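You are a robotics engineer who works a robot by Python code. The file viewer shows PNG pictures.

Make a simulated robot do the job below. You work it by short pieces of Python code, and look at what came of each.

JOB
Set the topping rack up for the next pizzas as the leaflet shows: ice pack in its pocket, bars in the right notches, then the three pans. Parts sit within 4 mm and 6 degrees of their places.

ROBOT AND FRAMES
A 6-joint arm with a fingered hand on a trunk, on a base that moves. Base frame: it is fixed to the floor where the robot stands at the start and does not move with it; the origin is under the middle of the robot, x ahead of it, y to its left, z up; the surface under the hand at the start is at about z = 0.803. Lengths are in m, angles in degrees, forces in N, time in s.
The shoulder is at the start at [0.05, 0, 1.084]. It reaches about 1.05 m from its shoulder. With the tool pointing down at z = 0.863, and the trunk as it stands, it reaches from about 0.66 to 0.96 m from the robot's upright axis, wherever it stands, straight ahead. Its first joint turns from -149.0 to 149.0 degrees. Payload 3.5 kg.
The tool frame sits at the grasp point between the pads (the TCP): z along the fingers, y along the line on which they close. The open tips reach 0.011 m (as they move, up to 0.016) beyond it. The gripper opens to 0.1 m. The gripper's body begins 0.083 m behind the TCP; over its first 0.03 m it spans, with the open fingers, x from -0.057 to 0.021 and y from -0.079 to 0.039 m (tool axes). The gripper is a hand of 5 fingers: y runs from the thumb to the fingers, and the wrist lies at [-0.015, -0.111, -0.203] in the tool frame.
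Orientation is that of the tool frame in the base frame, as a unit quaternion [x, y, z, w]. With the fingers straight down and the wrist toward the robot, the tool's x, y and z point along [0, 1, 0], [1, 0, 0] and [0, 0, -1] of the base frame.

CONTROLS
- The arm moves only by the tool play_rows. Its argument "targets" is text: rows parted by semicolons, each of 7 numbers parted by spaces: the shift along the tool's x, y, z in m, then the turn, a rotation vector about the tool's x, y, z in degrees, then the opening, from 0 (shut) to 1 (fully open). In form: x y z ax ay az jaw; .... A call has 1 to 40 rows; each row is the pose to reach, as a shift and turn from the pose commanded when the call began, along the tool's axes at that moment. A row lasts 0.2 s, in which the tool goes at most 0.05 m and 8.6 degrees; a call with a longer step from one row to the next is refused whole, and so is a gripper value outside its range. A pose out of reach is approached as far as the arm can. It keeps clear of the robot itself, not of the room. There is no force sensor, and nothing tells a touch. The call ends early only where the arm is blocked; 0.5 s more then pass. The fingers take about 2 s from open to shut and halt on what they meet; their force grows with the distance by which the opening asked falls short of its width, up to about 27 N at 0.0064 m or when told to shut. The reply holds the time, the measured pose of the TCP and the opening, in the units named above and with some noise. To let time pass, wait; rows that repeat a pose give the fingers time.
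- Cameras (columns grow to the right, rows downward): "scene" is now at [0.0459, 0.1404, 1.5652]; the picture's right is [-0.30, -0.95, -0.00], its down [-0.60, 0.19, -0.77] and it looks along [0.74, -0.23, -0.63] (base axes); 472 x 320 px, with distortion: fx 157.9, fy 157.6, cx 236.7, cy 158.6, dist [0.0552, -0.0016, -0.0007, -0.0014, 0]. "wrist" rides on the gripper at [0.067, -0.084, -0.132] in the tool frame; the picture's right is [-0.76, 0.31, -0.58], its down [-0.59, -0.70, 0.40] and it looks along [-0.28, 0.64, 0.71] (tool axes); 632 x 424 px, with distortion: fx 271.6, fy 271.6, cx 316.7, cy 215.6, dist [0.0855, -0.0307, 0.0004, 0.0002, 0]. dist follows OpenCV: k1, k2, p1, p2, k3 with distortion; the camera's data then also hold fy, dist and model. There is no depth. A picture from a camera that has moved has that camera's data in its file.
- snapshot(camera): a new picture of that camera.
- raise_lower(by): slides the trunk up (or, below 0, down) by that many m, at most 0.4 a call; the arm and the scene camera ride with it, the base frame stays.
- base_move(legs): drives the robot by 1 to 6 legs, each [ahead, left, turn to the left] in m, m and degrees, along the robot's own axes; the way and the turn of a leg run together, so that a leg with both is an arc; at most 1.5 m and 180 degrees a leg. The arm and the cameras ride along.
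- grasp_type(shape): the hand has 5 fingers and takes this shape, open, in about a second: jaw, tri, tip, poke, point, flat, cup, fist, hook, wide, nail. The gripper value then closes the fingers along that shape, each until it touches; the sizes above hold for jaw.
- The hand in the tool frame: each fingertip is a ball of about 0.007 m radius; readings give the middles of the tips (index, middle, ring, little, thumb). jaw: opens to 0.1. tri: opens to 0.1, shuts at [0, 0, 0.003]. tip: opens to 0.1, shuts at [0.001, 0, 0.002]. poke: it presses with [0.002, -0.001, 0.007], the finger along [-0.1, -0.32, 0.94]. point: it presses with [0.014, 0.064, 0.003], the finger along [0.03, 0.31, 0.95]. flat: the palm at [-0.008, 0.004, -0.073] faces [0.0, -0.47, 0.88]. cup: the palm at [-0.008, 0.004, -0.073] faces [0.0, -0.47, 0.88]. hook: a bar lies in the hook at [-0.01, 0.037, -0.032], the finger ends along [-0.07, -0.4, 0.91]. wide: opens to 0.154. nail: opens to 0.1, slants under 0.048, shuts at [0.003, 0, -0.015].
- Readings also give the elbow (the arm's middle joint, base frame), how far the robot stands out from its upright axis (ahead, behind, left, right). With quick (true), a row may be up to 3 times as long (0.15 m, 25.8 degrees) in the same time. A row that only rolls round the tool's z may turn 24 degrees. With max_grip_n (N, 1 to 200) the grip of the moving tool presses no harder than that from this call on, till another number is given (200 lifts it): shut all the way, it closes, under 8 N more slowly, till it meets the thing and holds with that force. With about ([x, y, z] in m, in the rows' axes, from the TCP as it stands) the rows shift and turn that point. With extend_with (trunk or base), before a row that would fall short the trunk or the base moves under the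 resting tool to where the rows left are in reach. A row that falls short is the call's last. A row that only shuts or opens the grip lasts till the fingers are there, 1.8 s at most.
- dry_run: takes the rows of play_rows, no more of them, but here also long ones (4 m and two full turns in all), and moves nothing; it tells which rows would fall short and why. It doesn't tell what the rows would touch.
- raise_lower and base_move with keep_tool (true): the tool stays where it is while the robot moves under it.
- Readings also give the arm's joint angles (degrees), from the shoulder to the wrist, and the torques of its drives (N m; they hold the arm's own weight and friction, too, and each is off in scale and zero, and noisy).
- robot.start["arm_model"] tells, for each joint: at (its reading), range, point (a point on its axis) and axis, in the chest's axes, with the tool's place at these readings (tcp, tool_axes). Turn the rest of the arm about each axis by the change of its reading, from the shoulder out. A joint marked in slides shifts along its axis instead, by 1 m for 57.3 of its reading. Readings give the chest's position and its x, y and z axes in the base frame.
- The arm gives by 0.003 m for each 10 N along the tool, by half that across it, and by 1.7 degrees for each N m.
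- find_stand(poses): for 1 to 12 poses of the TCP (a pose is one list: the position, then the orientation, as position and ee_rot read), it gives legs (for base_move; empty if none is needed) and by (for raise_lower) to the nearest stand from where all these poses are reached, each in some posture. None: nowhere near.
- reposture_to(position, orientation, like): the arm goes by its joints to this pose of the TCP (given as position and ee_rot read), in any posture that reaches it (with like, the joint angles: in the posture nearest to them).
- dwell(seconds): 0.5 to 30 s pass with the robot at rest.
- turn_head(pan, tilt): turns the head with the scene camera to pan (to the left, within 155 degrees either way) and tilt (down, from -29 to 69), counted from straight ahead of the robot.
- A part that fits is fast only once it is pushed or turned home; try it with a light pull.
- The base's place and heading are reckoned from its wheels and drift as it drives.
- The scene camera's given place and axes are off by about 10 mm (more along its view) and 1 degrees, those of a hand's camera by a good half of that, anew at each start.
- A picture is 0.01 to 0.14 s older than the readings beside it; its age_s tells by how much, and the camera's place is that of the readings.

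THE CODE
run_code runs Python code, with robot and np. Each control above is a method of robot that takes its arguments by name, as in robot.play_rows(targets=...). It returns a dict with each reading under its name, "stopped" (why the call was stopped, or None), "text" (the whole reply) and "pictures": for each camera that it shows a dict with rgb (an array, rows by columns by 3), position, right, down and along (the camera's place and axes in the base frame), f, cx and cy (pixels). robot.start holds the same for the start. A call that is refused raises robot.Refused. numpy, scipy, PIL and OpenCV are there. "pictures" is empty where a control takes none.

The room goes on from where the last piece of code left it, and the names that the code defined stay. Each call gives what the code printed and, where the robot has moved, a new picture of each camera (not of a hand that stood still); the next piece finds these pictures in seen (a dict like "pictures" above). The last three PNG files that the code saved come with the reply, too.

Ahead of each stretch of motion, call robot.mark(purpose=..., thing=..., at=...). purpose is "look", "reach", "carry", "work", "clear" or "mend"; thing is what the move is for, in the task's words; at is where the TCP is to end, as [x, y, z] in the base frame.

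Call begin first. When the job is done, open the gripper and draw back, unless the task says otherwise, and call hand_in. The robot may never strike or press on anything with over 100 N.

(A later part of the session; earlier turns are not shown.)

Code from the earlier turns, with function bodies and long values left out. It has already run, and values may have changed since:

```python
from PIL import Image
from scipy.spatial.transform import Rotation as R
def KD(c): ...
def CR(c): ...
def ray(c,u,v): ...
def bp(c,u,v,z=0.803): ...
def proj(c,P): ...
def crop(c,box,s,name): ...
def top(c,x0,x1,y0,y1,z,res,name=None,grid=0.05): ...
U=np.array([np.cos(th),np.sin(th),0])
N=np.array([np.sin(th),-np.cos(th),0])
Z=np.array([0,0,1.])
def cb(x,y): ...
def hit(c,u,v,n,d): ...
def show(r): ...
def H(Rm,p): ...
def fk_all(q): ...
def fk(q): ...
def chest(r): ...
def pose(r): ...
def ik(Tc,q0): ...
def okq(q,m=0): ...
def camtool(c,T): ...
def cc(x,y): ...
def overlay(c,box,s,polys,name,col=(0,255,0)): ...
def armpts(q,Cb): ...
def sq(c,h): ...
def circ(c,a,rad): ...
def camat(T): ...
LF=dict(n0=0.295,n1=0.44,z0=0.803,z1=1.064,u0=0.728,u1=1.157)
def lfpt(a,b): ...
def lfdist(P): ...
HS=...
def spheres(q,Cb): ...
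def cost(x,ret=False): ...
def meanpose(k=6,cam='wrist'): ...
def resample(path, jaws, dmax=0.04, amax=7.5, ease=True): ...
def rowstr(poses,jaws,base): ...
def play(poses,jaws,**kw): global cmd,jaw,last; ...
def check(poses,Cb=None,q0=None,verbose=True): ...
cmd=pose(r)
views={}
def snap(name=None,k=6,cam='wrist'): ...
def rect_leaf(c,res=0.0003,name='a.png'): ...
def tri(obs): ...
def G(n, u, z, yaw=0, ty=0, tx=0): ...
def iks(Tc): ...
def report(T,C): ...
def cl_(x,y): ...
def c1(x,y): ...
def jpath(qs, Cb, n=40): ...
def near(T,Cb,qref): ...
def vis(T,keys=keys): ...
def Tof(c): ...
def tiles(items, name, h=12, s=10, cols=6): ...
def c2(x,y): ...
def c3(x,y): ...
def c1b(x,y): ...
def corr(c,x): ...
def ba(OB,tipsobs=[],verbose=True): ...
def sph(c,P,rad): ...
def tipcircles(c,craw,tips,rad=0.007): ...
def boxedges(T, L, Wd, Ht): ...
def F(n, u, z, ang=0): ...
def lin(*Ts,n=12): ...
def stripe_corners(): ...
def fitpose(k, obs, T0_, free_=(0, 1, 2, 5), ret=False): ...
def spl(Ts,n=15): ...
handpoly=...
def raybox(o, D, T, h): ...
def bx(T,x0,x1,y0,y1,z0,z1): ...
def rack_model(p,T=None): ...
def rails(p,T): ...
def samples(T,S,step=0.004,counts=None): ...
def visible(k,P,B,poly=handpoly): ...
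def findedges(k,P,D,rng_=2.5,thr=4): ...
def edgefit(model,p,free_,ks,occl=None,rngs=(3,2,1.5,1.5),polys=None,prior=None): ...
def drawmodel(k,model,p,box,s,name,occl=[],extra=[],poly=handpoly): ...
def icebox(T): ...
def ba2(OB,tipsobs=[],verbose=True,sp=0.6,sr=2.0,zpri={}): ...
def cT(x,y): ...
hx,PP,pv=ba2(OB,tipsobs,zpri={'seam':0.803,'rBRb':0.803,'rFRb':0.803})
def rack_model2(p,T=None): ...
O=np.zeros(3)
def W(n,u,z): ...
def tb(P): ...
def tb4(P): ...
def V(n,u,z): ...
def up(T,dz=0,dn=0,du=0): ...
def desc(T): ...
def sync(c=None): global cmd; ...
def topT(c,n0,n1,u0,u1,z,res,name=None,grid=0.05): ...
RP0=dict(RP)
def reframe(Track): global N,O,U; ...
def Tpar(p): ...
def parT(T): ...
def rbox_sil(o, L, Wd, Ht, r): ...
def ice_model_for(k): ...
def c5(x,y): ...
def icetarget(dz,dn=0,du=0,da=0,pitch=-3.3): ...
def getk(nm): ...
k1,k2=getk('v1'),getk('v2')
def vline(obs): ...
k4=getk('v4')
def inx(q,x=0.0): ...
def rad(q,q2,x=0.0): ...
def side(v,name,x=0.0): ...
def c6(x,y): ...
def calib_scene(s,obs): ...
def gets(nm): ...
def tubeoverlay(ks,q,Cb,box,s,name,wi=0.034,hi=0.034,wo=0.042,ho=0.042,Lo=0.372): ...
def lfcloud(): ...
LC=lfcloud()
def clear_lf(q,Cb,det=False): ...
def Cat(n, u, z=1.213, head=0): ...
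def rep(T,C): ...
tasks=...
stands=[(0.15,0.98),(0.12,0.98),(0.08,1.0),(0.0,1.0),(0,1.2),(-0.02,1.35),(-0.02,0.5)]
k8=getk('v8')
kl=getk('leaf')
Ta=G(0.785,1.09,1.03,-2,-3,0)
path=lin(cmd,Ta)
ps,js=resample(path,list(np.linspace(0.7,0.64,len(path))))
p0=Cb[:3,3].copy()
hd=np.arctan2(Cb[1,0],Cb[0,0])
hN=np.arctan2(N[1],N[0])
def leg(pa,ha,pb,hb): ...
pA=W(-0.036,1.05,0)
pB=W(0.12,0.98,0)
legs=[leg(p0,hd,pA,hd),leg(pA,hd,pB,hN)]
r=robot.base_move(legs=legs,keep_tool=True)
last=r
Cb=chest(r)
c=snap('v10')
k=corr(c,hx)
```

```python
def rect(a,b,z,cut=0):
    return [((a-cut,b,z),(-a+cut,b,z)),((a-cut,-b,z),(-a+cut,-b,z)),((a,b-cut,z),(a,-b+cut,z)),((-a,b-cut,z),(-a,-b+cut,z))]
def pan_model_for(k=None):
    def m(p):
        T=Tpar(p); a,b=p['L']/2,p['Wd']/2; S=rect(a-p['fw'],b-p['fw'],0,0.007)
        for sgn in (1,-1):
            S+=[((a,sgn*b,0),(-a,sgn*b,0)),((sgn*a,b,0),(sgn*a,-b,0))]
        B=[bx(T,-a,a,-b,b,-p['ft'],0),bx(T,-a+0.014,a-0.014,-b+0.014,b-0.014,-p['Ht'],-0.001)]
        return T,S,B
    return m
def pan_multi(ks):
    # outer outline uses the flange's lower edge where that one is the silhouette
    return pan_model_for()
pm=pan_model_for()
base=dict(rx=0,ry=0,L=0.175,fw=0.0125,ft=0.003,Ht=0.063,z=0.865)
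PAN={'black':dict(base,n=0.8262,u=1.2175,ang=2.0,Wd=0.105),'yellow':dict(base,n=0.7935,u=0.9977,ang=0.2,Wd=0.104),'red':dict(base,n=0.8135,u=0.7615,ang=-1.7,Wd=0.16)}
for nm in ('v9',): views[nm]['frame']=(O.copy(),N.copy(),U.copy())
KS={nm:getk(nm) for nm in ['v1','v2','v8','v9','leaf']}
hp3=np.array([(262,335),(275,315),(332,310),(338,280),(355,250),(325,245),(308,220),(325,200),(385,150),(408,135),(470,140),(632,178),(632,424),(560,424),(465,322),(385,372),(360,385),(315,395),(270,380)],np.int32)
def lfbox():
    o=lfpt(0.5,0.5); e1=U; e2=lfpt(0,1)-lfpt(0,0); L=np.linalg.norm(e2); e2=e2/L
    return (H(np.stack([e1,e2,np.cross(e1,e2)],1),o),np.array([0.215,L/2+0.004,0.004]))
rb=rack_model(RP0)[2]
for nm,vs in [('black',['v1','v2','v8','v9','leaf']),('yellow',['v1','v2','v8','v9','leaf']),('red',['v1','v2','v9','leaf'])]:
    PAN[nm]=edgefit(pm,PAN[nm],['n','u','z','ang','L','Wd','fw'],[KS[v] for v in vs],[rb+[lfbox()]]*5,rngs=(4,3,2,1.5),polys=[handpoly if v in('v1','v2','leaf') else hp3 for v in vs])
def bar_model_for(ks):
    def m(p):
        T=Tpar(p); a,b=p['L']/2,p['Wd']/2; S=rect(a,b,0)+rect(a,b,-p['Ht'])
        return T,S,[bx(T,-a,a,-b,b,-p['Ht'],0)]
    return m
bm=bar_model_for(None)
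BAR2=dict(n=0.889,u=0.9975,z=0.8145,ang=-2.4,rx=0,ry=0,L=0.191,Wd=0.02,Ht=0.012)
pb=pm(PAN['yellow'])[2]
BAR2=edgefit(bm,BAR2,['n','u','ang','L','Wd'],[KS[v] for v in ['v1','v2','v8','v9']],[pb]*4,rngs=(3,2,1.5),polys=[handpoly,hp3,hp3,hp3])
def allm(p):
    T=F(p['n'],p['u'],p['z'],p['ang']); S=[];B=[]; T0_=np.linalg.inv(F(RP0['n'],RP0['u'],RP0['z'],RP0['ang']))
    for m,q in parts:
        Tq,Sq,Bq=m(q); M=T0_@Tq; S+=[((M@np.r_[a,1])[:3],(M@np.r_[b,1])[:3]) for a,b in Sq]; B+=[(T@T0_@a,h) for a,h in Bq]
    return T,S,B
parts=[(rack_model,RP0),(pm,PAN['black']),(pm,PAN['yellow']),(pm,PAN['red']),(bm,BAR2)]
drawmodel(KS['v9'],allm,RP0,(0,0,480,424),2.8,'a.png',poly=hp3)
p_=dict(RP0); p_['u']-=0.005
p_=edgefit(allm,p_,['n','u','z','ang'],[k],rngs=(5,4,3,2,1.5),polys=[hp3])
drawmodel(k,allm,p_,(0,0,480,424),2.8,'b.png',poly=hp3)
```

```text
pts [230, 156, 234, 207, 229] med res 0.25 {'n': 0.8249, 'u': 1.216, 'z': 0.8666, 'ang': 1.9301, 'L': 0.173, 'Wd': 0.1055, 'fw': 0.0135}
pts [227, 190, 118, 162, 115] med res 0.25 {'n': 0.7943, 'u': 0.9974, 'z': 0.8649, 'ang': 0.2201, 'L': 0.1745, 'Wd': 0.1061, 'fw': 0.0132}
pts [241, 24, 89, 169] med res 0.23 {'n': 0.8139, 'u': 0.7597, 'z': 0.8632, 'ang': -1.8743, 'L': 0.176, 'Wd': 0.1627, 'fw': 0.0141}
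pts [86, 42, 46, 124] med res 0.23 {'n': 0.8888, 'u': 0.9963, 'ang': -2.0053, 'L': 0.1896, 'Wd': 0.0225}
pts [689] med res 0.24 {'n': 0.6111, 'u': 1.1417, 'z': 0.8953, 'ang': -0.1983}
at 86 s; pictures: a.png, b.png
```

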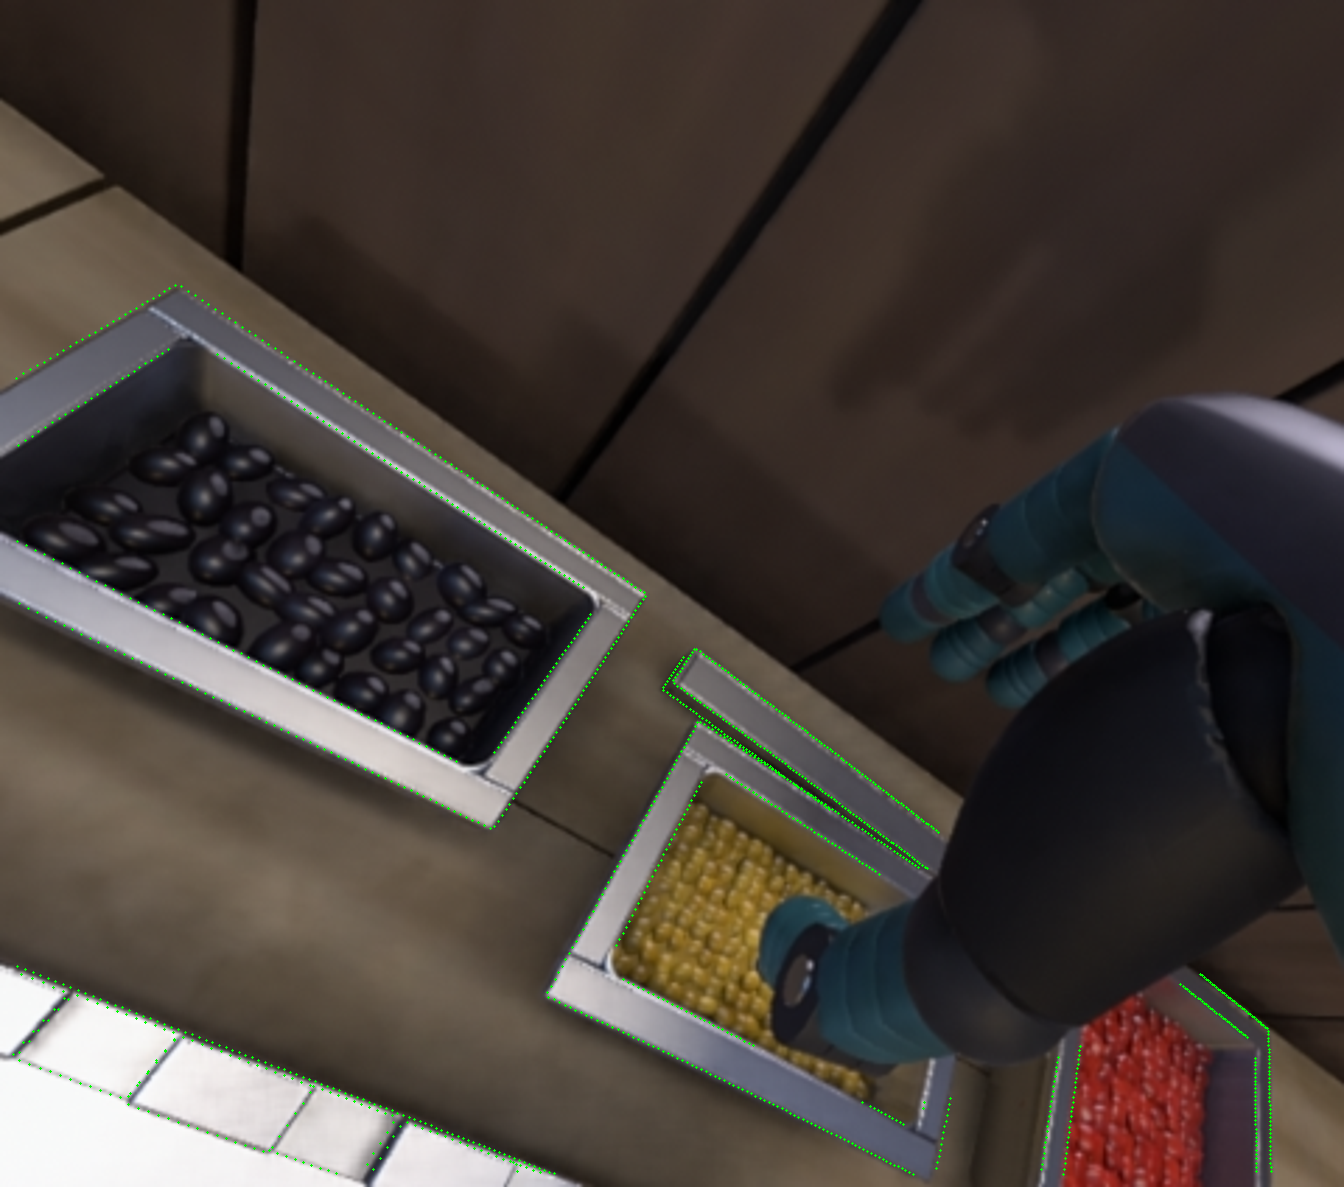

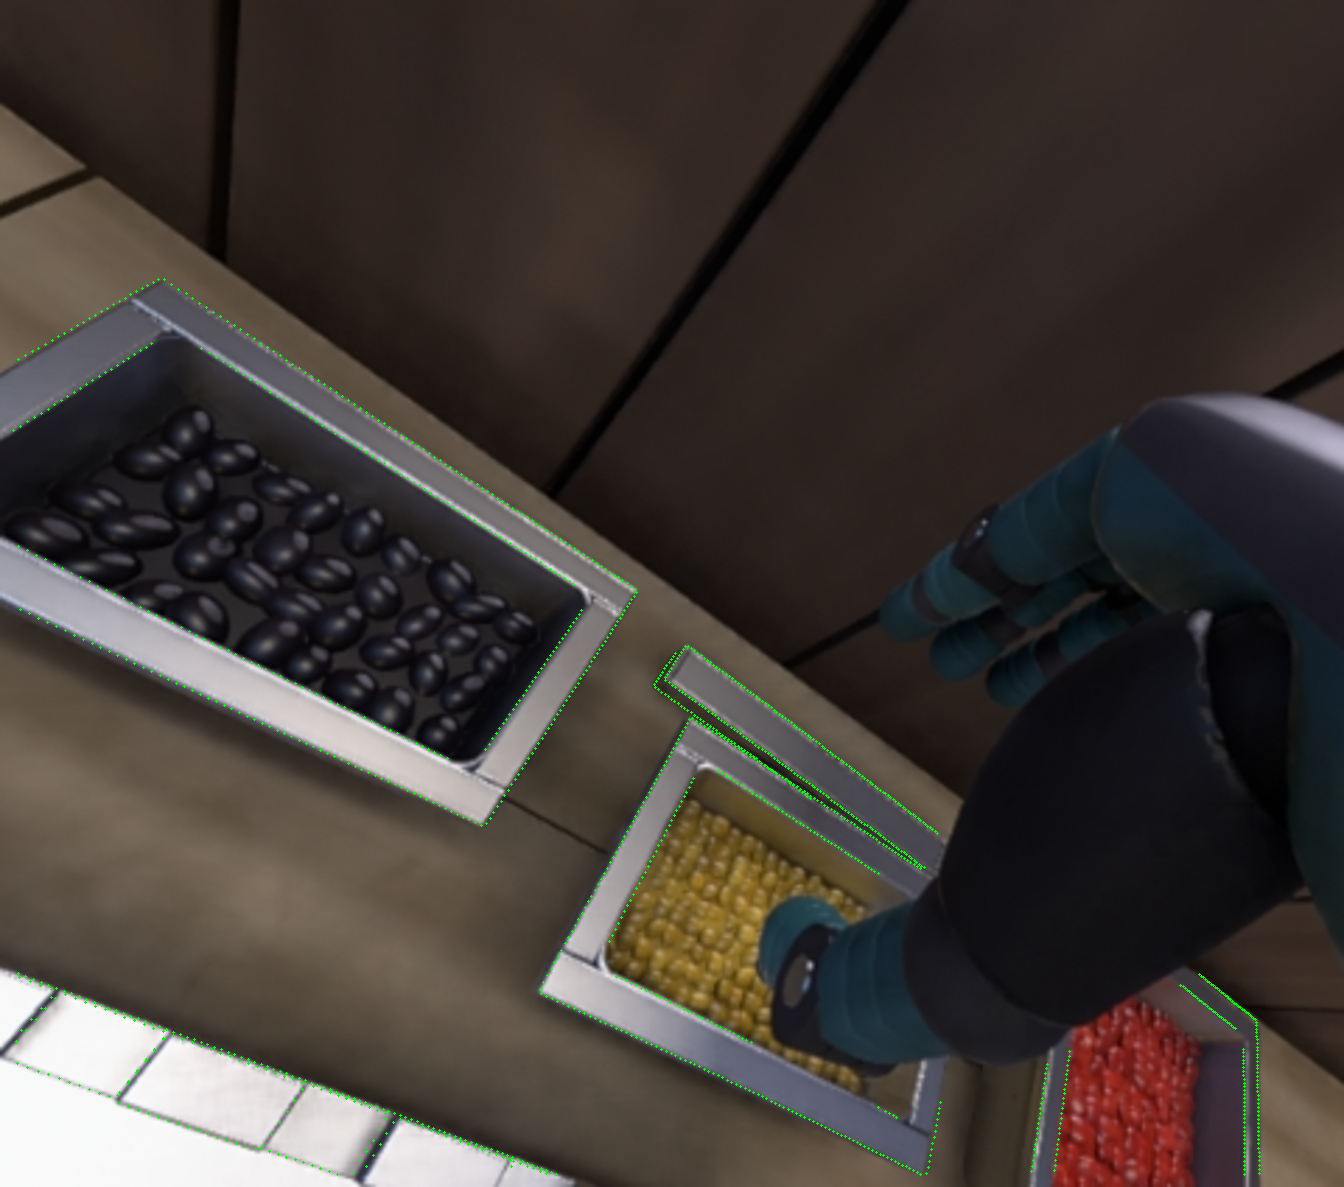

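```python
reframe(F(p_['n'],p_['u'],p_['z'],p_['ang'])); LC=lfcloud(); views['v10']['frame']=(O.copy(),N.copy(),U.copy())
Cb=chest(last); print(tb(Cb[:3,3]),last['fingertips'])
Tb2=G(0.9075,0.9975,0.8143,-2.0,1.5,1.0)
q=near(Tb2,Cb,last['joint angles']); print(q.round(1),clear_lf(q,Cb,True))
path=spl([cmd,G(0.87,1.02,0.99,-2,0,1),up(Tb2,0.11,-0.001),up(Tb2,0.068)]); ps,js=resample(path,list(np.linspace(0.64,0.61,len(path))),dmax=0.035); qs=check(ps)
r=play(ps,js); print(r['fingertips'],r['joint torques'])
c=snap('v11'); c['frame']=(O.copy(),N.copy(),U.copy()); k=corr(c,hx); Th=Tof(c)
p_=edgefit(allm,RP0,['n','u','z'],[k],rngs=(4,3,2,1.5),polys=[hp3])
tipsw=[(Th@np.r_[t,1])[:3] for t in r['fingertips']]; print([tb4(t) for t in tipsw])
drawmodel(k,allm,p_,(100,100,480,424),3.6,'a.png',poly=hp3,extra=tipcircles(k,c,r['fingertips'])+[[W(0.936,0.9,0.802),W(0.936,1.2,0.802)]])
side(c,'b.png')
```

```text
frame turned -0.04 deg; O [ 0.0083 -0.0054  0.    ]
[0.116 0.981 1.213] [[0.0057, 0.0395, 0.0041], [-0.0113, 0.0386, 0.0042], [-0.0267, 0.0395, 0.001], [-0.0436, 0.0393, -0.0135], [0.0001, -0.0398, 0.0028]]
[ -0.2  72.9   0.   10.4   0.2 -36.9   2.4] [0.016 0.026 0.24  0.35 ]
rows 8 min leaflet clear 0.047 at 7 qmin [-10.6  78.7   0.    2.8 -11.8 -56.6   2.4] qmax [ -0.2  92.    0.    9.4   0.2 -42.6  15. ] max step [3.1 3.  0.  1.3 3.  3.  3.5]
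t 87.8 tcp [0.9   0.999 0.885] err mm [-8.   1.9  2.4] deg [-0.4 -2.4 -0.3] gap 0.0571 q [-0.7, 78.0, 0.0, 8.9, -1.2, -39.9, 3.9] stopped None
[[0.0057, 0.0373, 0.0041], [-0.0111, 0.028, 0.004], [-0.0267, 0.0381, 0.0003], [-0.0429, 0.0389, -0.0138], [-0.0004, -0.0397, 0.0031]] [-0.09, 18.29, -0.5, 29.6, -0.38, 4.37, 0.24]
pts [153] med res 0.28 {'n': 0.6108, 'u': 1.1472, 'z': 0.8919}
[array([0.9377, 1.0048, 0.8798]), array([0.9277, 0.9884, 0.8792]), array([0.9371, 0.9723, 0.8828]), array([0.9368, 0.9558, 0.8965]), array([0.8605, 1.0019, 0.8787])]
at 88 s; pictures: scene, wrist, a.png, b.png
```

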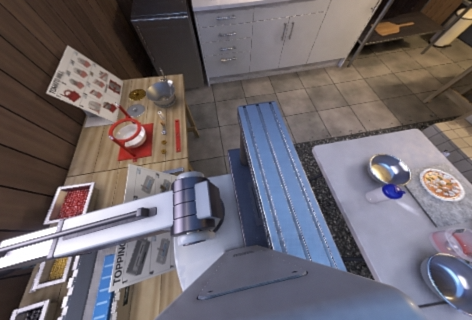

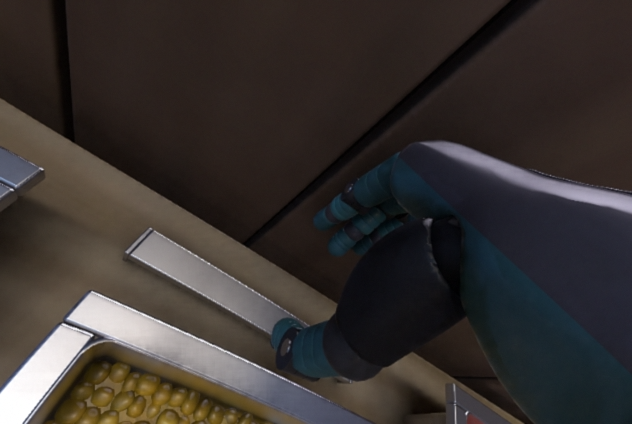

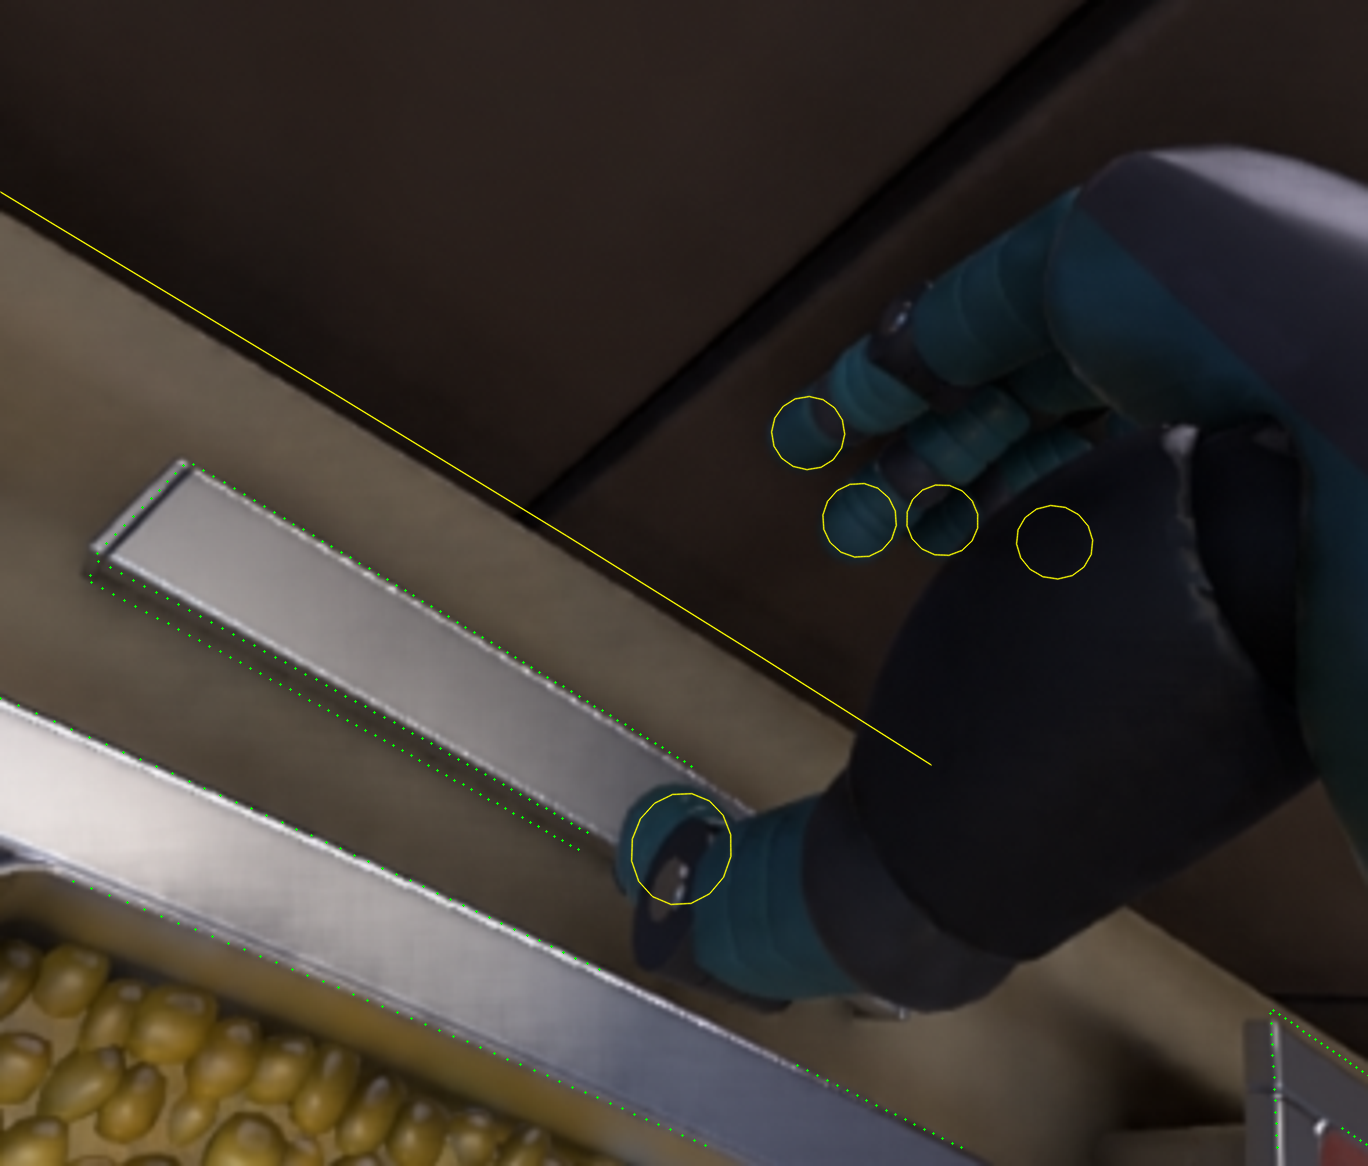

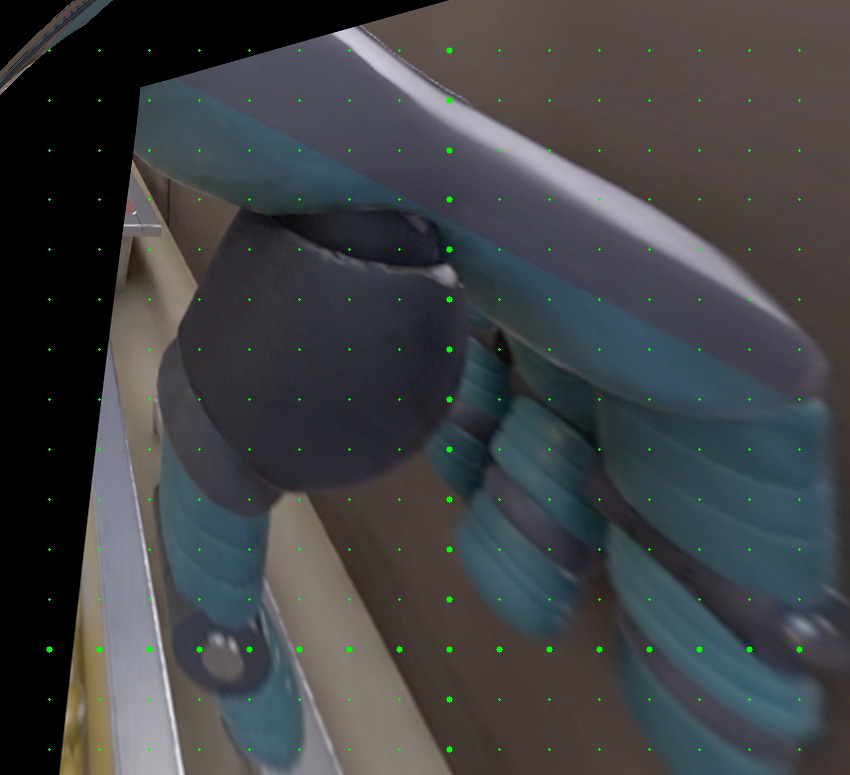

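```python
T=G(0.891,0.9975,0.880,-2.0,1.5,1.0)
robot.mark(purpose='mend',thing='rear bar',at=T[:3,3].tolist())
path=lin(cmd,T); ps,js=resample(path,list(np.linspace(0.5,0.38,len(path))),dmax=0.01); js[0]=0.45
r=play(ps,js); print(r['fingertips'],r['joint torques'])
c=snap('v12'); c['frame']=(O.copy(),N.copy(),U.copy()); k=corr(c,hx); Th=Tof(c); print(tb4(Th[:3,3]))
p_=edgefit(allm,RP0,['n','u','z'],[k],rngs=(4,3,2,1.5),polys=[hp3])
drawmodel(k,allm,p_,(100,100,480,424),3.6,'a.png',poly=hp3,extra=tipcircles(k,c,r['fingertips'])+[[W(0.936,0.9,0.802),W(0.936,1.2,0.802)]])
side(c,'b.png')
```

```text
t 89.5 tcp [0.891 0.999 0.877] err mm [-0.4  1.2 -3. ] deg [-0.1  0.1  0.2] gap 0.0367 q [-0.3, 78.0, 0.0, 8.6, 0.0, -42.1, 2.4] stopped None
[[0.0061, 0.026, 0.0042], [-0.0108, 0.0266, 0.0035], [-0.0271, 0.0273, 0.0011], [-0.043, 0.0274, -0.0123], [0.0006, -0.0268, 0.0036]] [-0.87, 16.78, -0.53, -7.4, -0.16, 0.72, 0.14]
[0.8895 0.9977 0.8775]
pts [195] med res 0.26 {'n': 0.6104, 'u': 1.1468, 'z': 0.894}
at 90 s; pictures: scene, wrist, a.png, b.png
```

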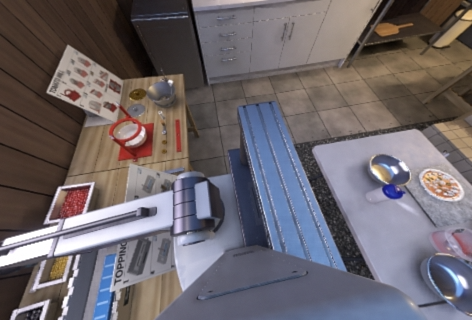

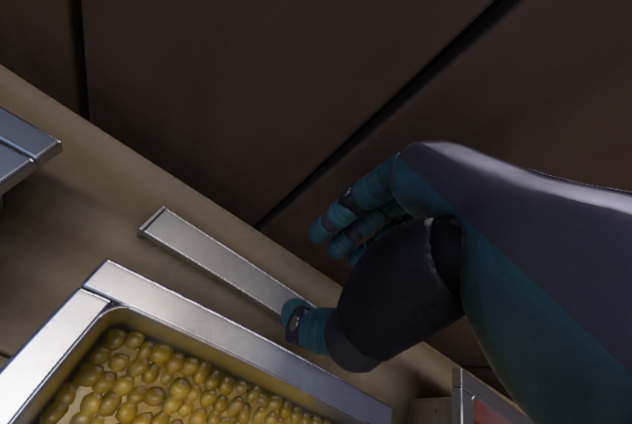

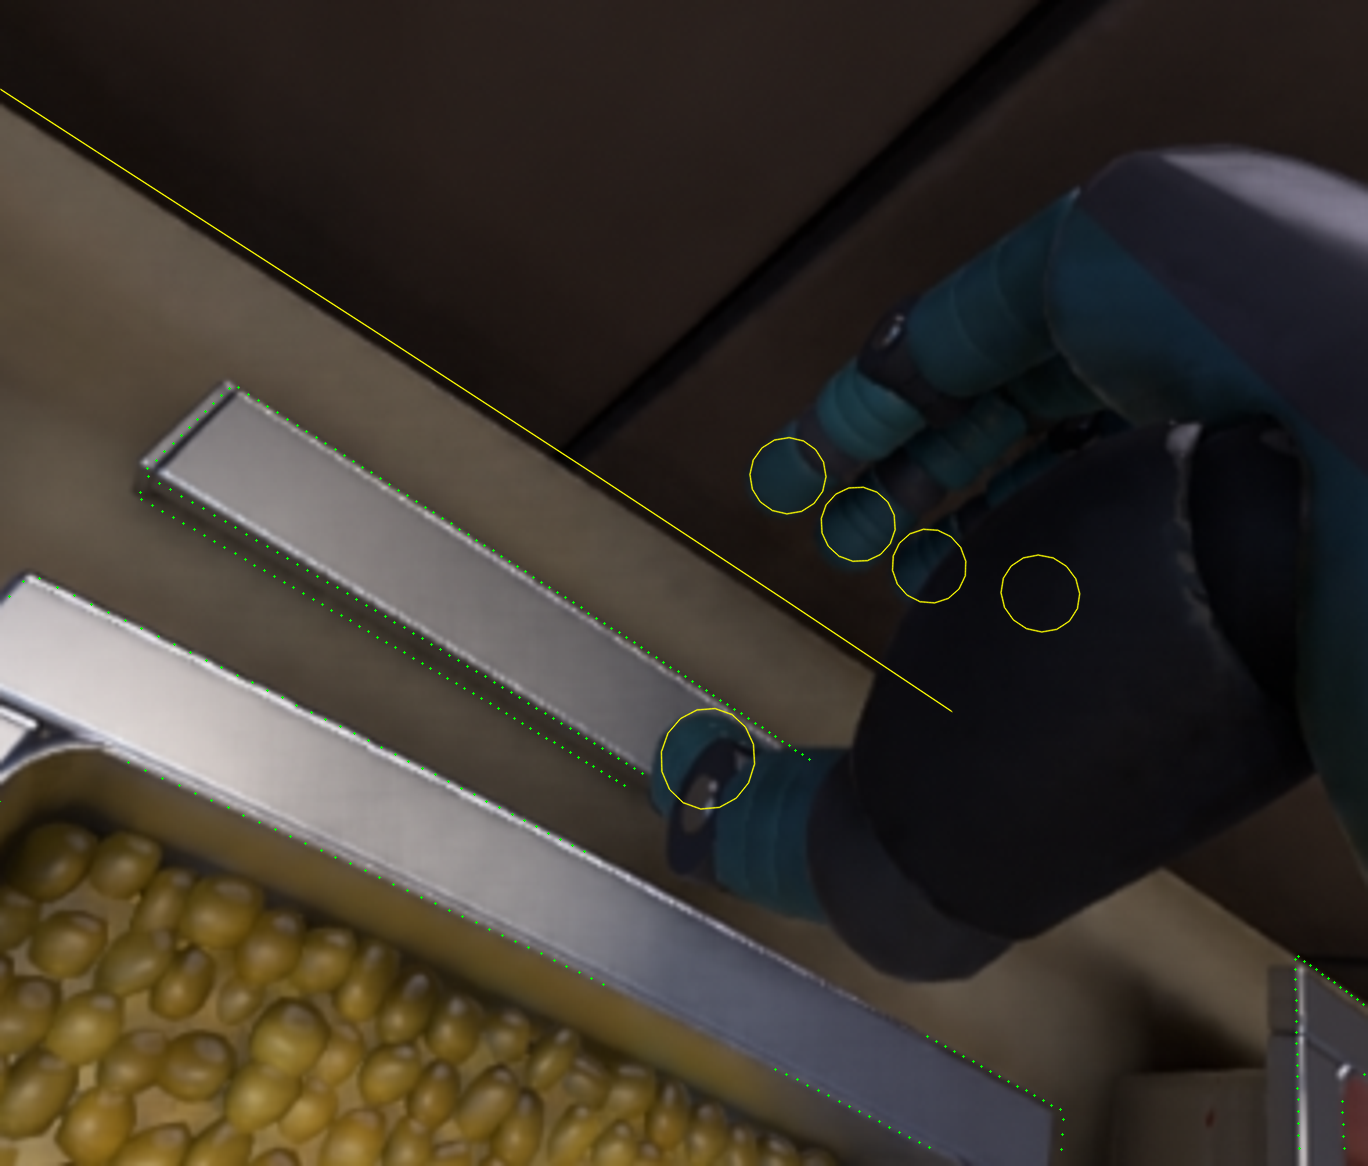

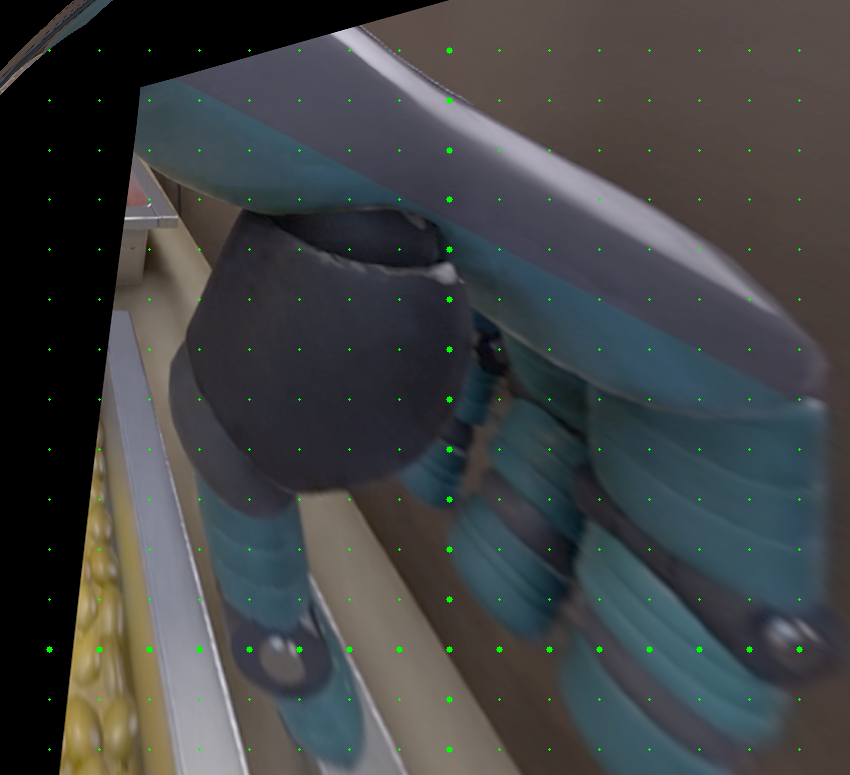

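```python
sync(c)
Ta=G(0.8935,0.9975,0.851,-2.0,1.5,1.0); Tb=G(0.869,0.9975,0.849,-2.0,1.5,1.0); Tc=G(0.889,0.9975,0.842,-2.0,1.5,1.0)
robot.mark(purpose='work',thing='corn pan, eased forward to free the rear bar',at=Tb[:3,3].tolist())
p1,_=resample(lin(cmd,Ta),[0]*13,dmax=0.015,ease=False); p2,_=resample(lin(Ta,Tb),[0]*13,dmax=0.006,ease=False); p3,_=resample(lin(Tb,Tc),[0]*13,dmax=0.012,ease=False)
ps=p1+p2+[Tb]+p3; check(ps)
r=play(ps,[0.38]*len(ps)); print(r['fingertips'],r['joint torques'])
c=snap('v13'); c['frame']=(O.copy(),N.copy(),U.copy()); k=corr(c,hx); Th=Tof(c); print(tb4(Th[:3,3]))
Y=dict(PAN['yellow']); Y['n']-=0.019
drawmodel(k,pm,Y,(0,0,480,424),2.8,'a.png',poly=hp3,extra=tipcircles(k,c,r['fingertips'])+boxedges(Tpar(BAR2),0.19,0.02,0.012))
```

```text
sync mm [-1.5  0.2 -2.5] deg 0.16
rows 10 min leaflet clear 0.026 at 9 qmin [ -0.2  74.8   0.    7.7   0.1 -40.8   2.4] qmax [ -0.2  76.8   0.    9.1   0.1 -38.7   2.4] max step [0.  1.1 0.  0.6 0.  1.2 0. ]
t 91.9 tcp [0.89  0.998 0.843] err mm [1.  0.8 1.4] deg [-0.2  0.2  0.2] gap 0.037 q [-0.4, 74.9, 0.0, 9.1, 0.0, -39.1, 2.4] stopped None
[[0.0061, 0.026, 0.0042], [-0.0108, 0.0266, 0.0035], [-0.0264, 0.0263, 0.001], [-0.043, 0.0274, -0.0123], [0.0006, -0.0268, 0.0036]] [-1.07, 17.67, -0.24, -9.47, -0.17, 0.76, 0.17]
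[0.8886 0.9981 0.841 ]
at 92 s; pictures: scene, wrist, a.png
```

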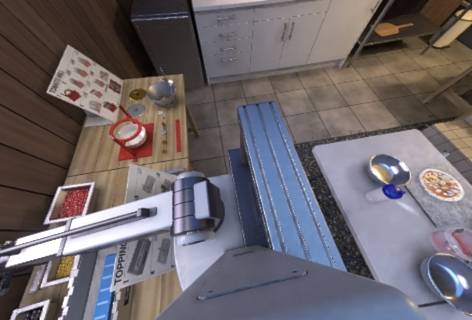

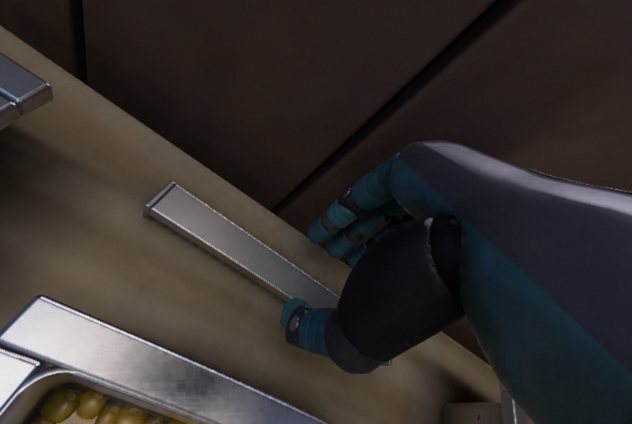

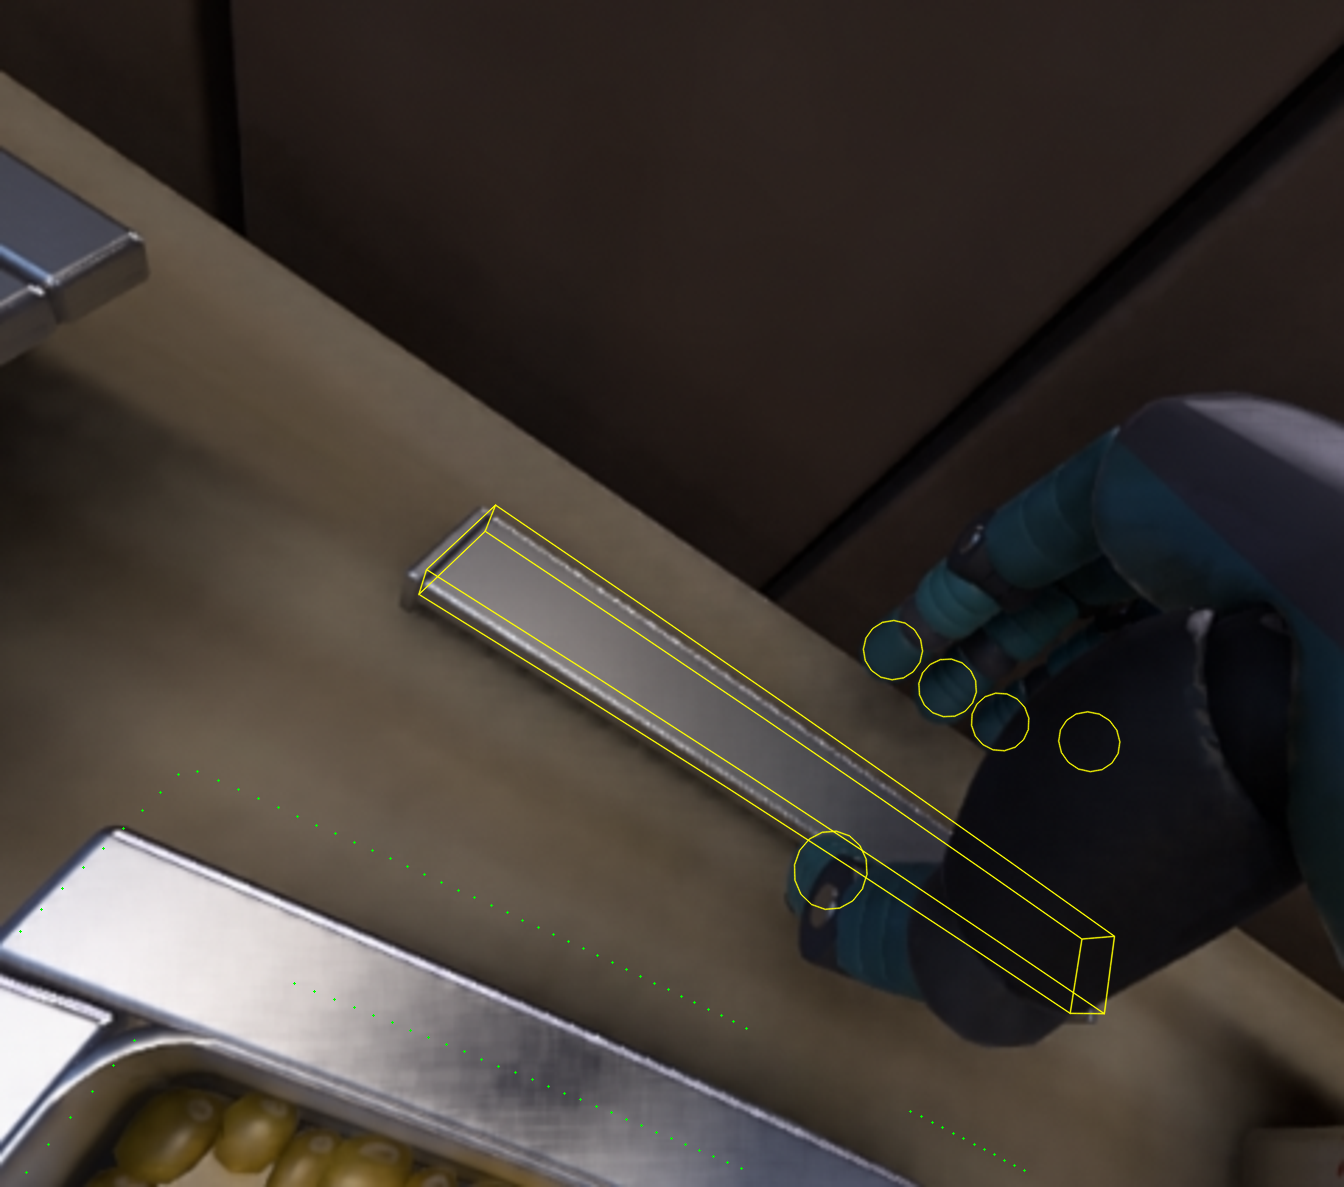

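```python
def cropg(c,box,s,name,g=0.6):
    im=np.array(Image.fromarray(c['rgb']).crop(box).resize((int((box[2]-box[0])*s),int((box[3]-box[1])*s)),Image.BICUBIC)); Image.fromarray((255*(im/255.)**g).astype('u1')).save(name)
cropg(c,(130,170,230,260),12,'a.png',0.5); cropg(views['ice_pre'],(255,0,385,105),10,'b.png'); cropg(views['v3'],(165,20,320,140),8,'c.png')
for q in [c3(115,828),c3(915,1185)]: print('pan back edge',tb4(bp(k,*q,0.865)))
```

```text
pan back edge [0.8208 1.0854 0.865 ]
pan back edge [0.821  0.9841 0.865 ]
at 92 s; pictures: a.png, b.png, c.png
```

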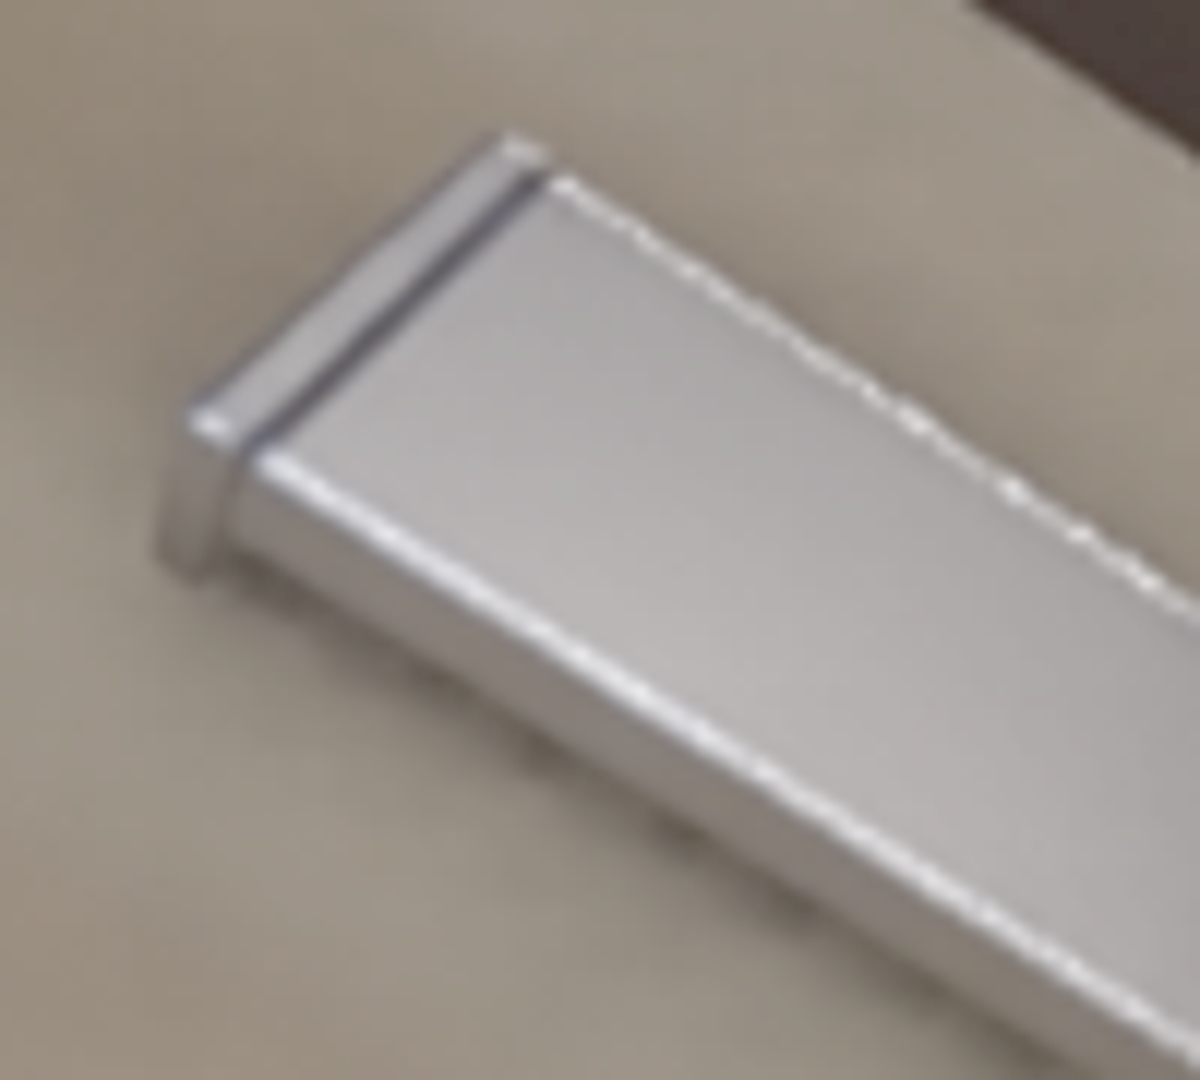

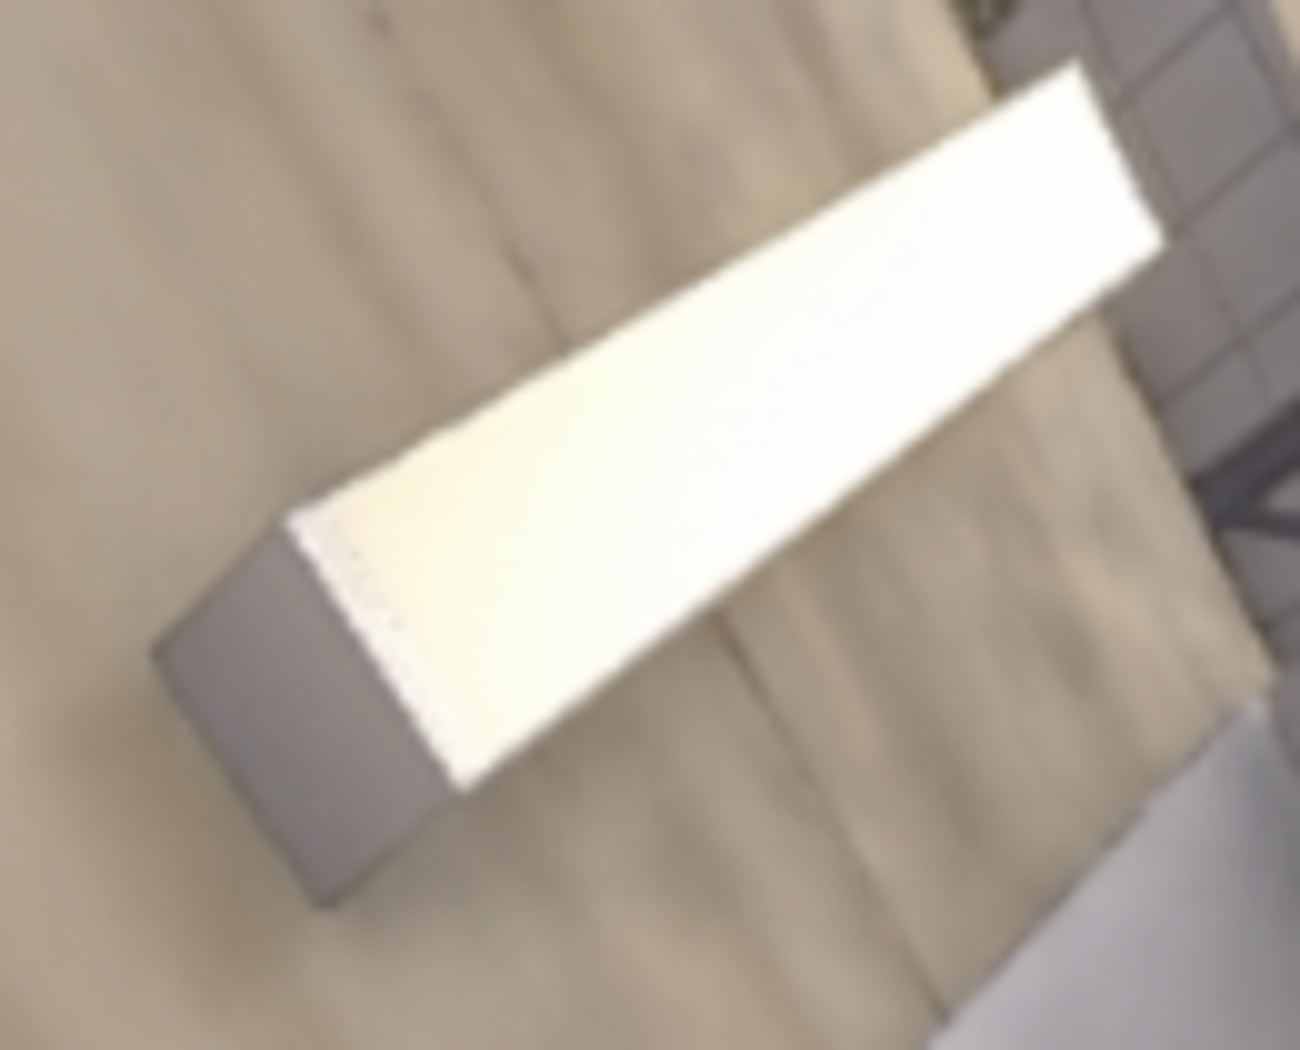

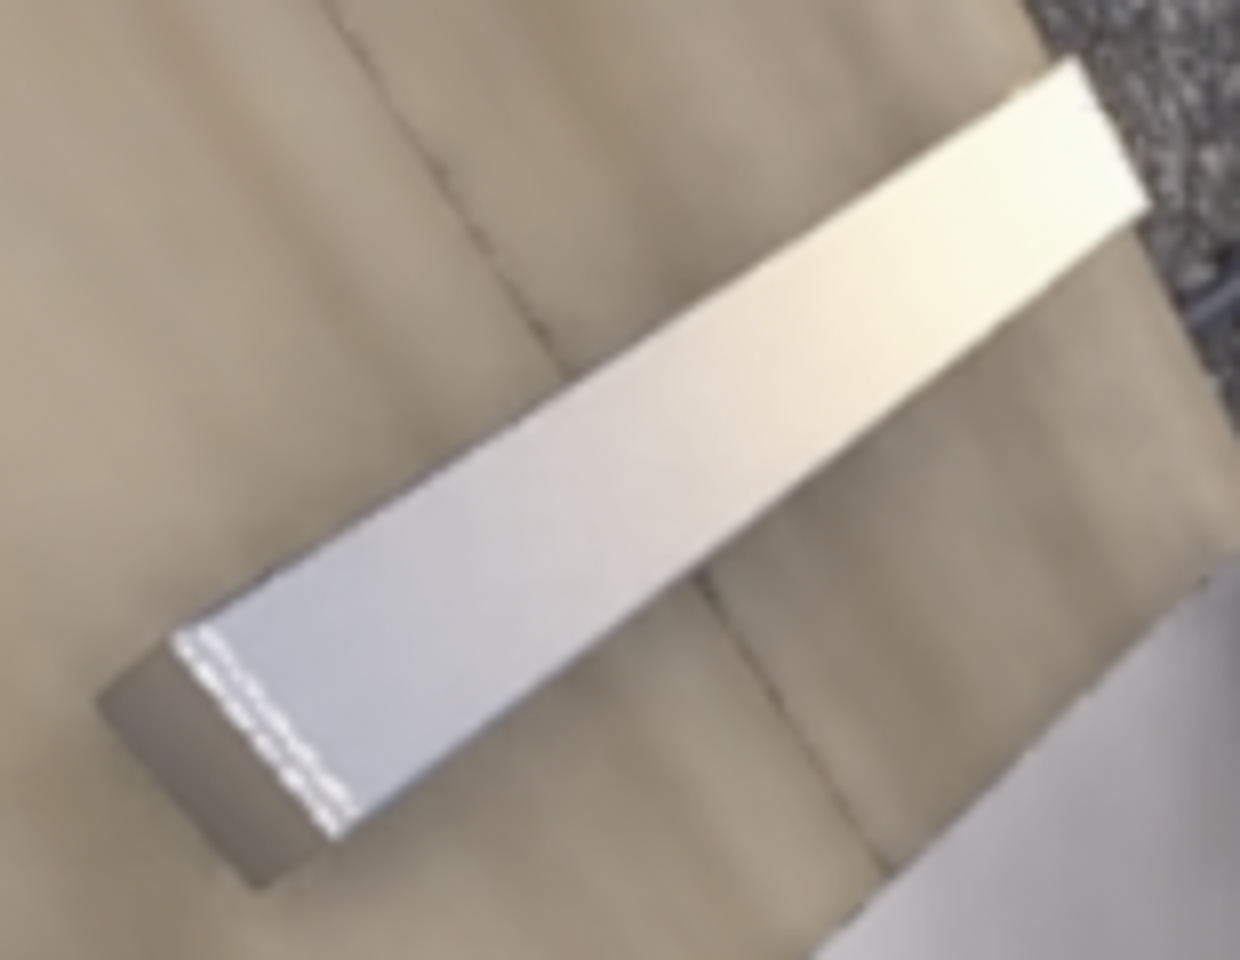

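```python
def bm(p):
    T=Tpar(p); a,b=p['L']/2,p['Wd']/2; t=p['th']; lt=p['lt']; Hh=p['Ht']; S=[]; B=[bx(T,-a,a,-b,b,-t,0)]
    for s in (1,-1):
        S+=[((a,s*b,0),(-a,s*b,0)),((s*a,b,0),(s*a,-b,0)),((a-lt,s*b,-t),(-a+lt,s*b,-t)),((s*a,b,-Hh),(s*a,-b,-Hh))]
        S+=[((s*a,e*b,0),(s*a,e*b,-Hh)) for e in (1,-1)]
        B.append(bx(T,s*a,s*(a-lt),-b,b,-Hh,0))
    return T,S,B
def cA(x,y): return (130+x/12-0.5,170+y/12-0.5)
for nm in ('v10','v11','v12','v13'): KS[nm]=getk(nm)
print([tb4(bp(KS['v13'],*cA(*q),z)) for z in (0.8145,0.817) for q in [(185,412),(508,128)]])
BAR2.update(th=0.0095,lt=0.003,Ht=0.015,z=0.8165,Wd=0.02,L=0.191,n=0.8875,u=0.9975)
hp4=np.array([(278,315),(288,295),(332,305),(338,280),(350,262),(325,258),(303,235),(325,200),(385,150),(408,135),(470,140),(632,178),(632,424),(560,424),(465,322),(385,368),(360,378),(300,355),(282,342)],np.int32)
BAR2=edgefit(bm,BAR2,['n','u','z','ang','Wd','th'],[KS[v] for v in ['v10','v12','v13']],[pb,[],[]],rngs=(4,3,2,1.5),polys=[hp3,hp4,hp4])
drawmodel(KS['v13'],bm,BAR2,(130,170,410,380),4.8,'a.png',poly=hp4)
BAR1=dict(BAR2,n=0.394,u=0.6675,ang=92,z=0.816)
for nm in ('v3','ice_pre'): KS[nm]=getk(nm)
def cC(x,y): return (165+x/8-0.5,20+y/8-0.5)
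for q in [(172,635),(338,840),(1075,55),(1148,205)]: print(tb4(bp(KS['v3'],*cC(*q),0.8155)))
for q,q2 in [((172,635),(283,520)),((338,840),(462,793)),((1075,55),(1078,60)),((1148,205),(1165,243)),((95,705),(150,655)),((258,890),(322,910))]: print(tb4(tri([(KS['v3'],*cC(*q)),(KS['ice_pre'],255+q2[0]/10-0.5,q2[1]/10-0.5)])[0]))
```

```text
[array([0.8796, 1.0935, 0.8145]), array([0.9002, 1.0924, 0.8145]), array([0.8786, 1.093 , 0.817 ]), array([0.8988, 1.0919, 0.817 ])]
pts [139, 132, 126] med res 0.22 {'n': 0.8943, 'u': 1.0001, 'z': 0.7979, 'ang': -2.1831, 'Wd': 0.0233, 'th': 0.0001}
[0.4908 0.659  0.8155]
[0.4903 0.6795 0.8155]
[0.296  0.6519 0.8155]
[0.2961 0.6722 0.8155]
[0.4896 0.6588 0.814 ]
[0.4896 0.6794 0.8147]
[0.2999 0.6525 0.8177]
[0.3    0.6727 0.8177]
[0.4903 0.6591 0.7991]
[0.4886 0.6792 0.7982]
at 92 s; pictures: a.png
```

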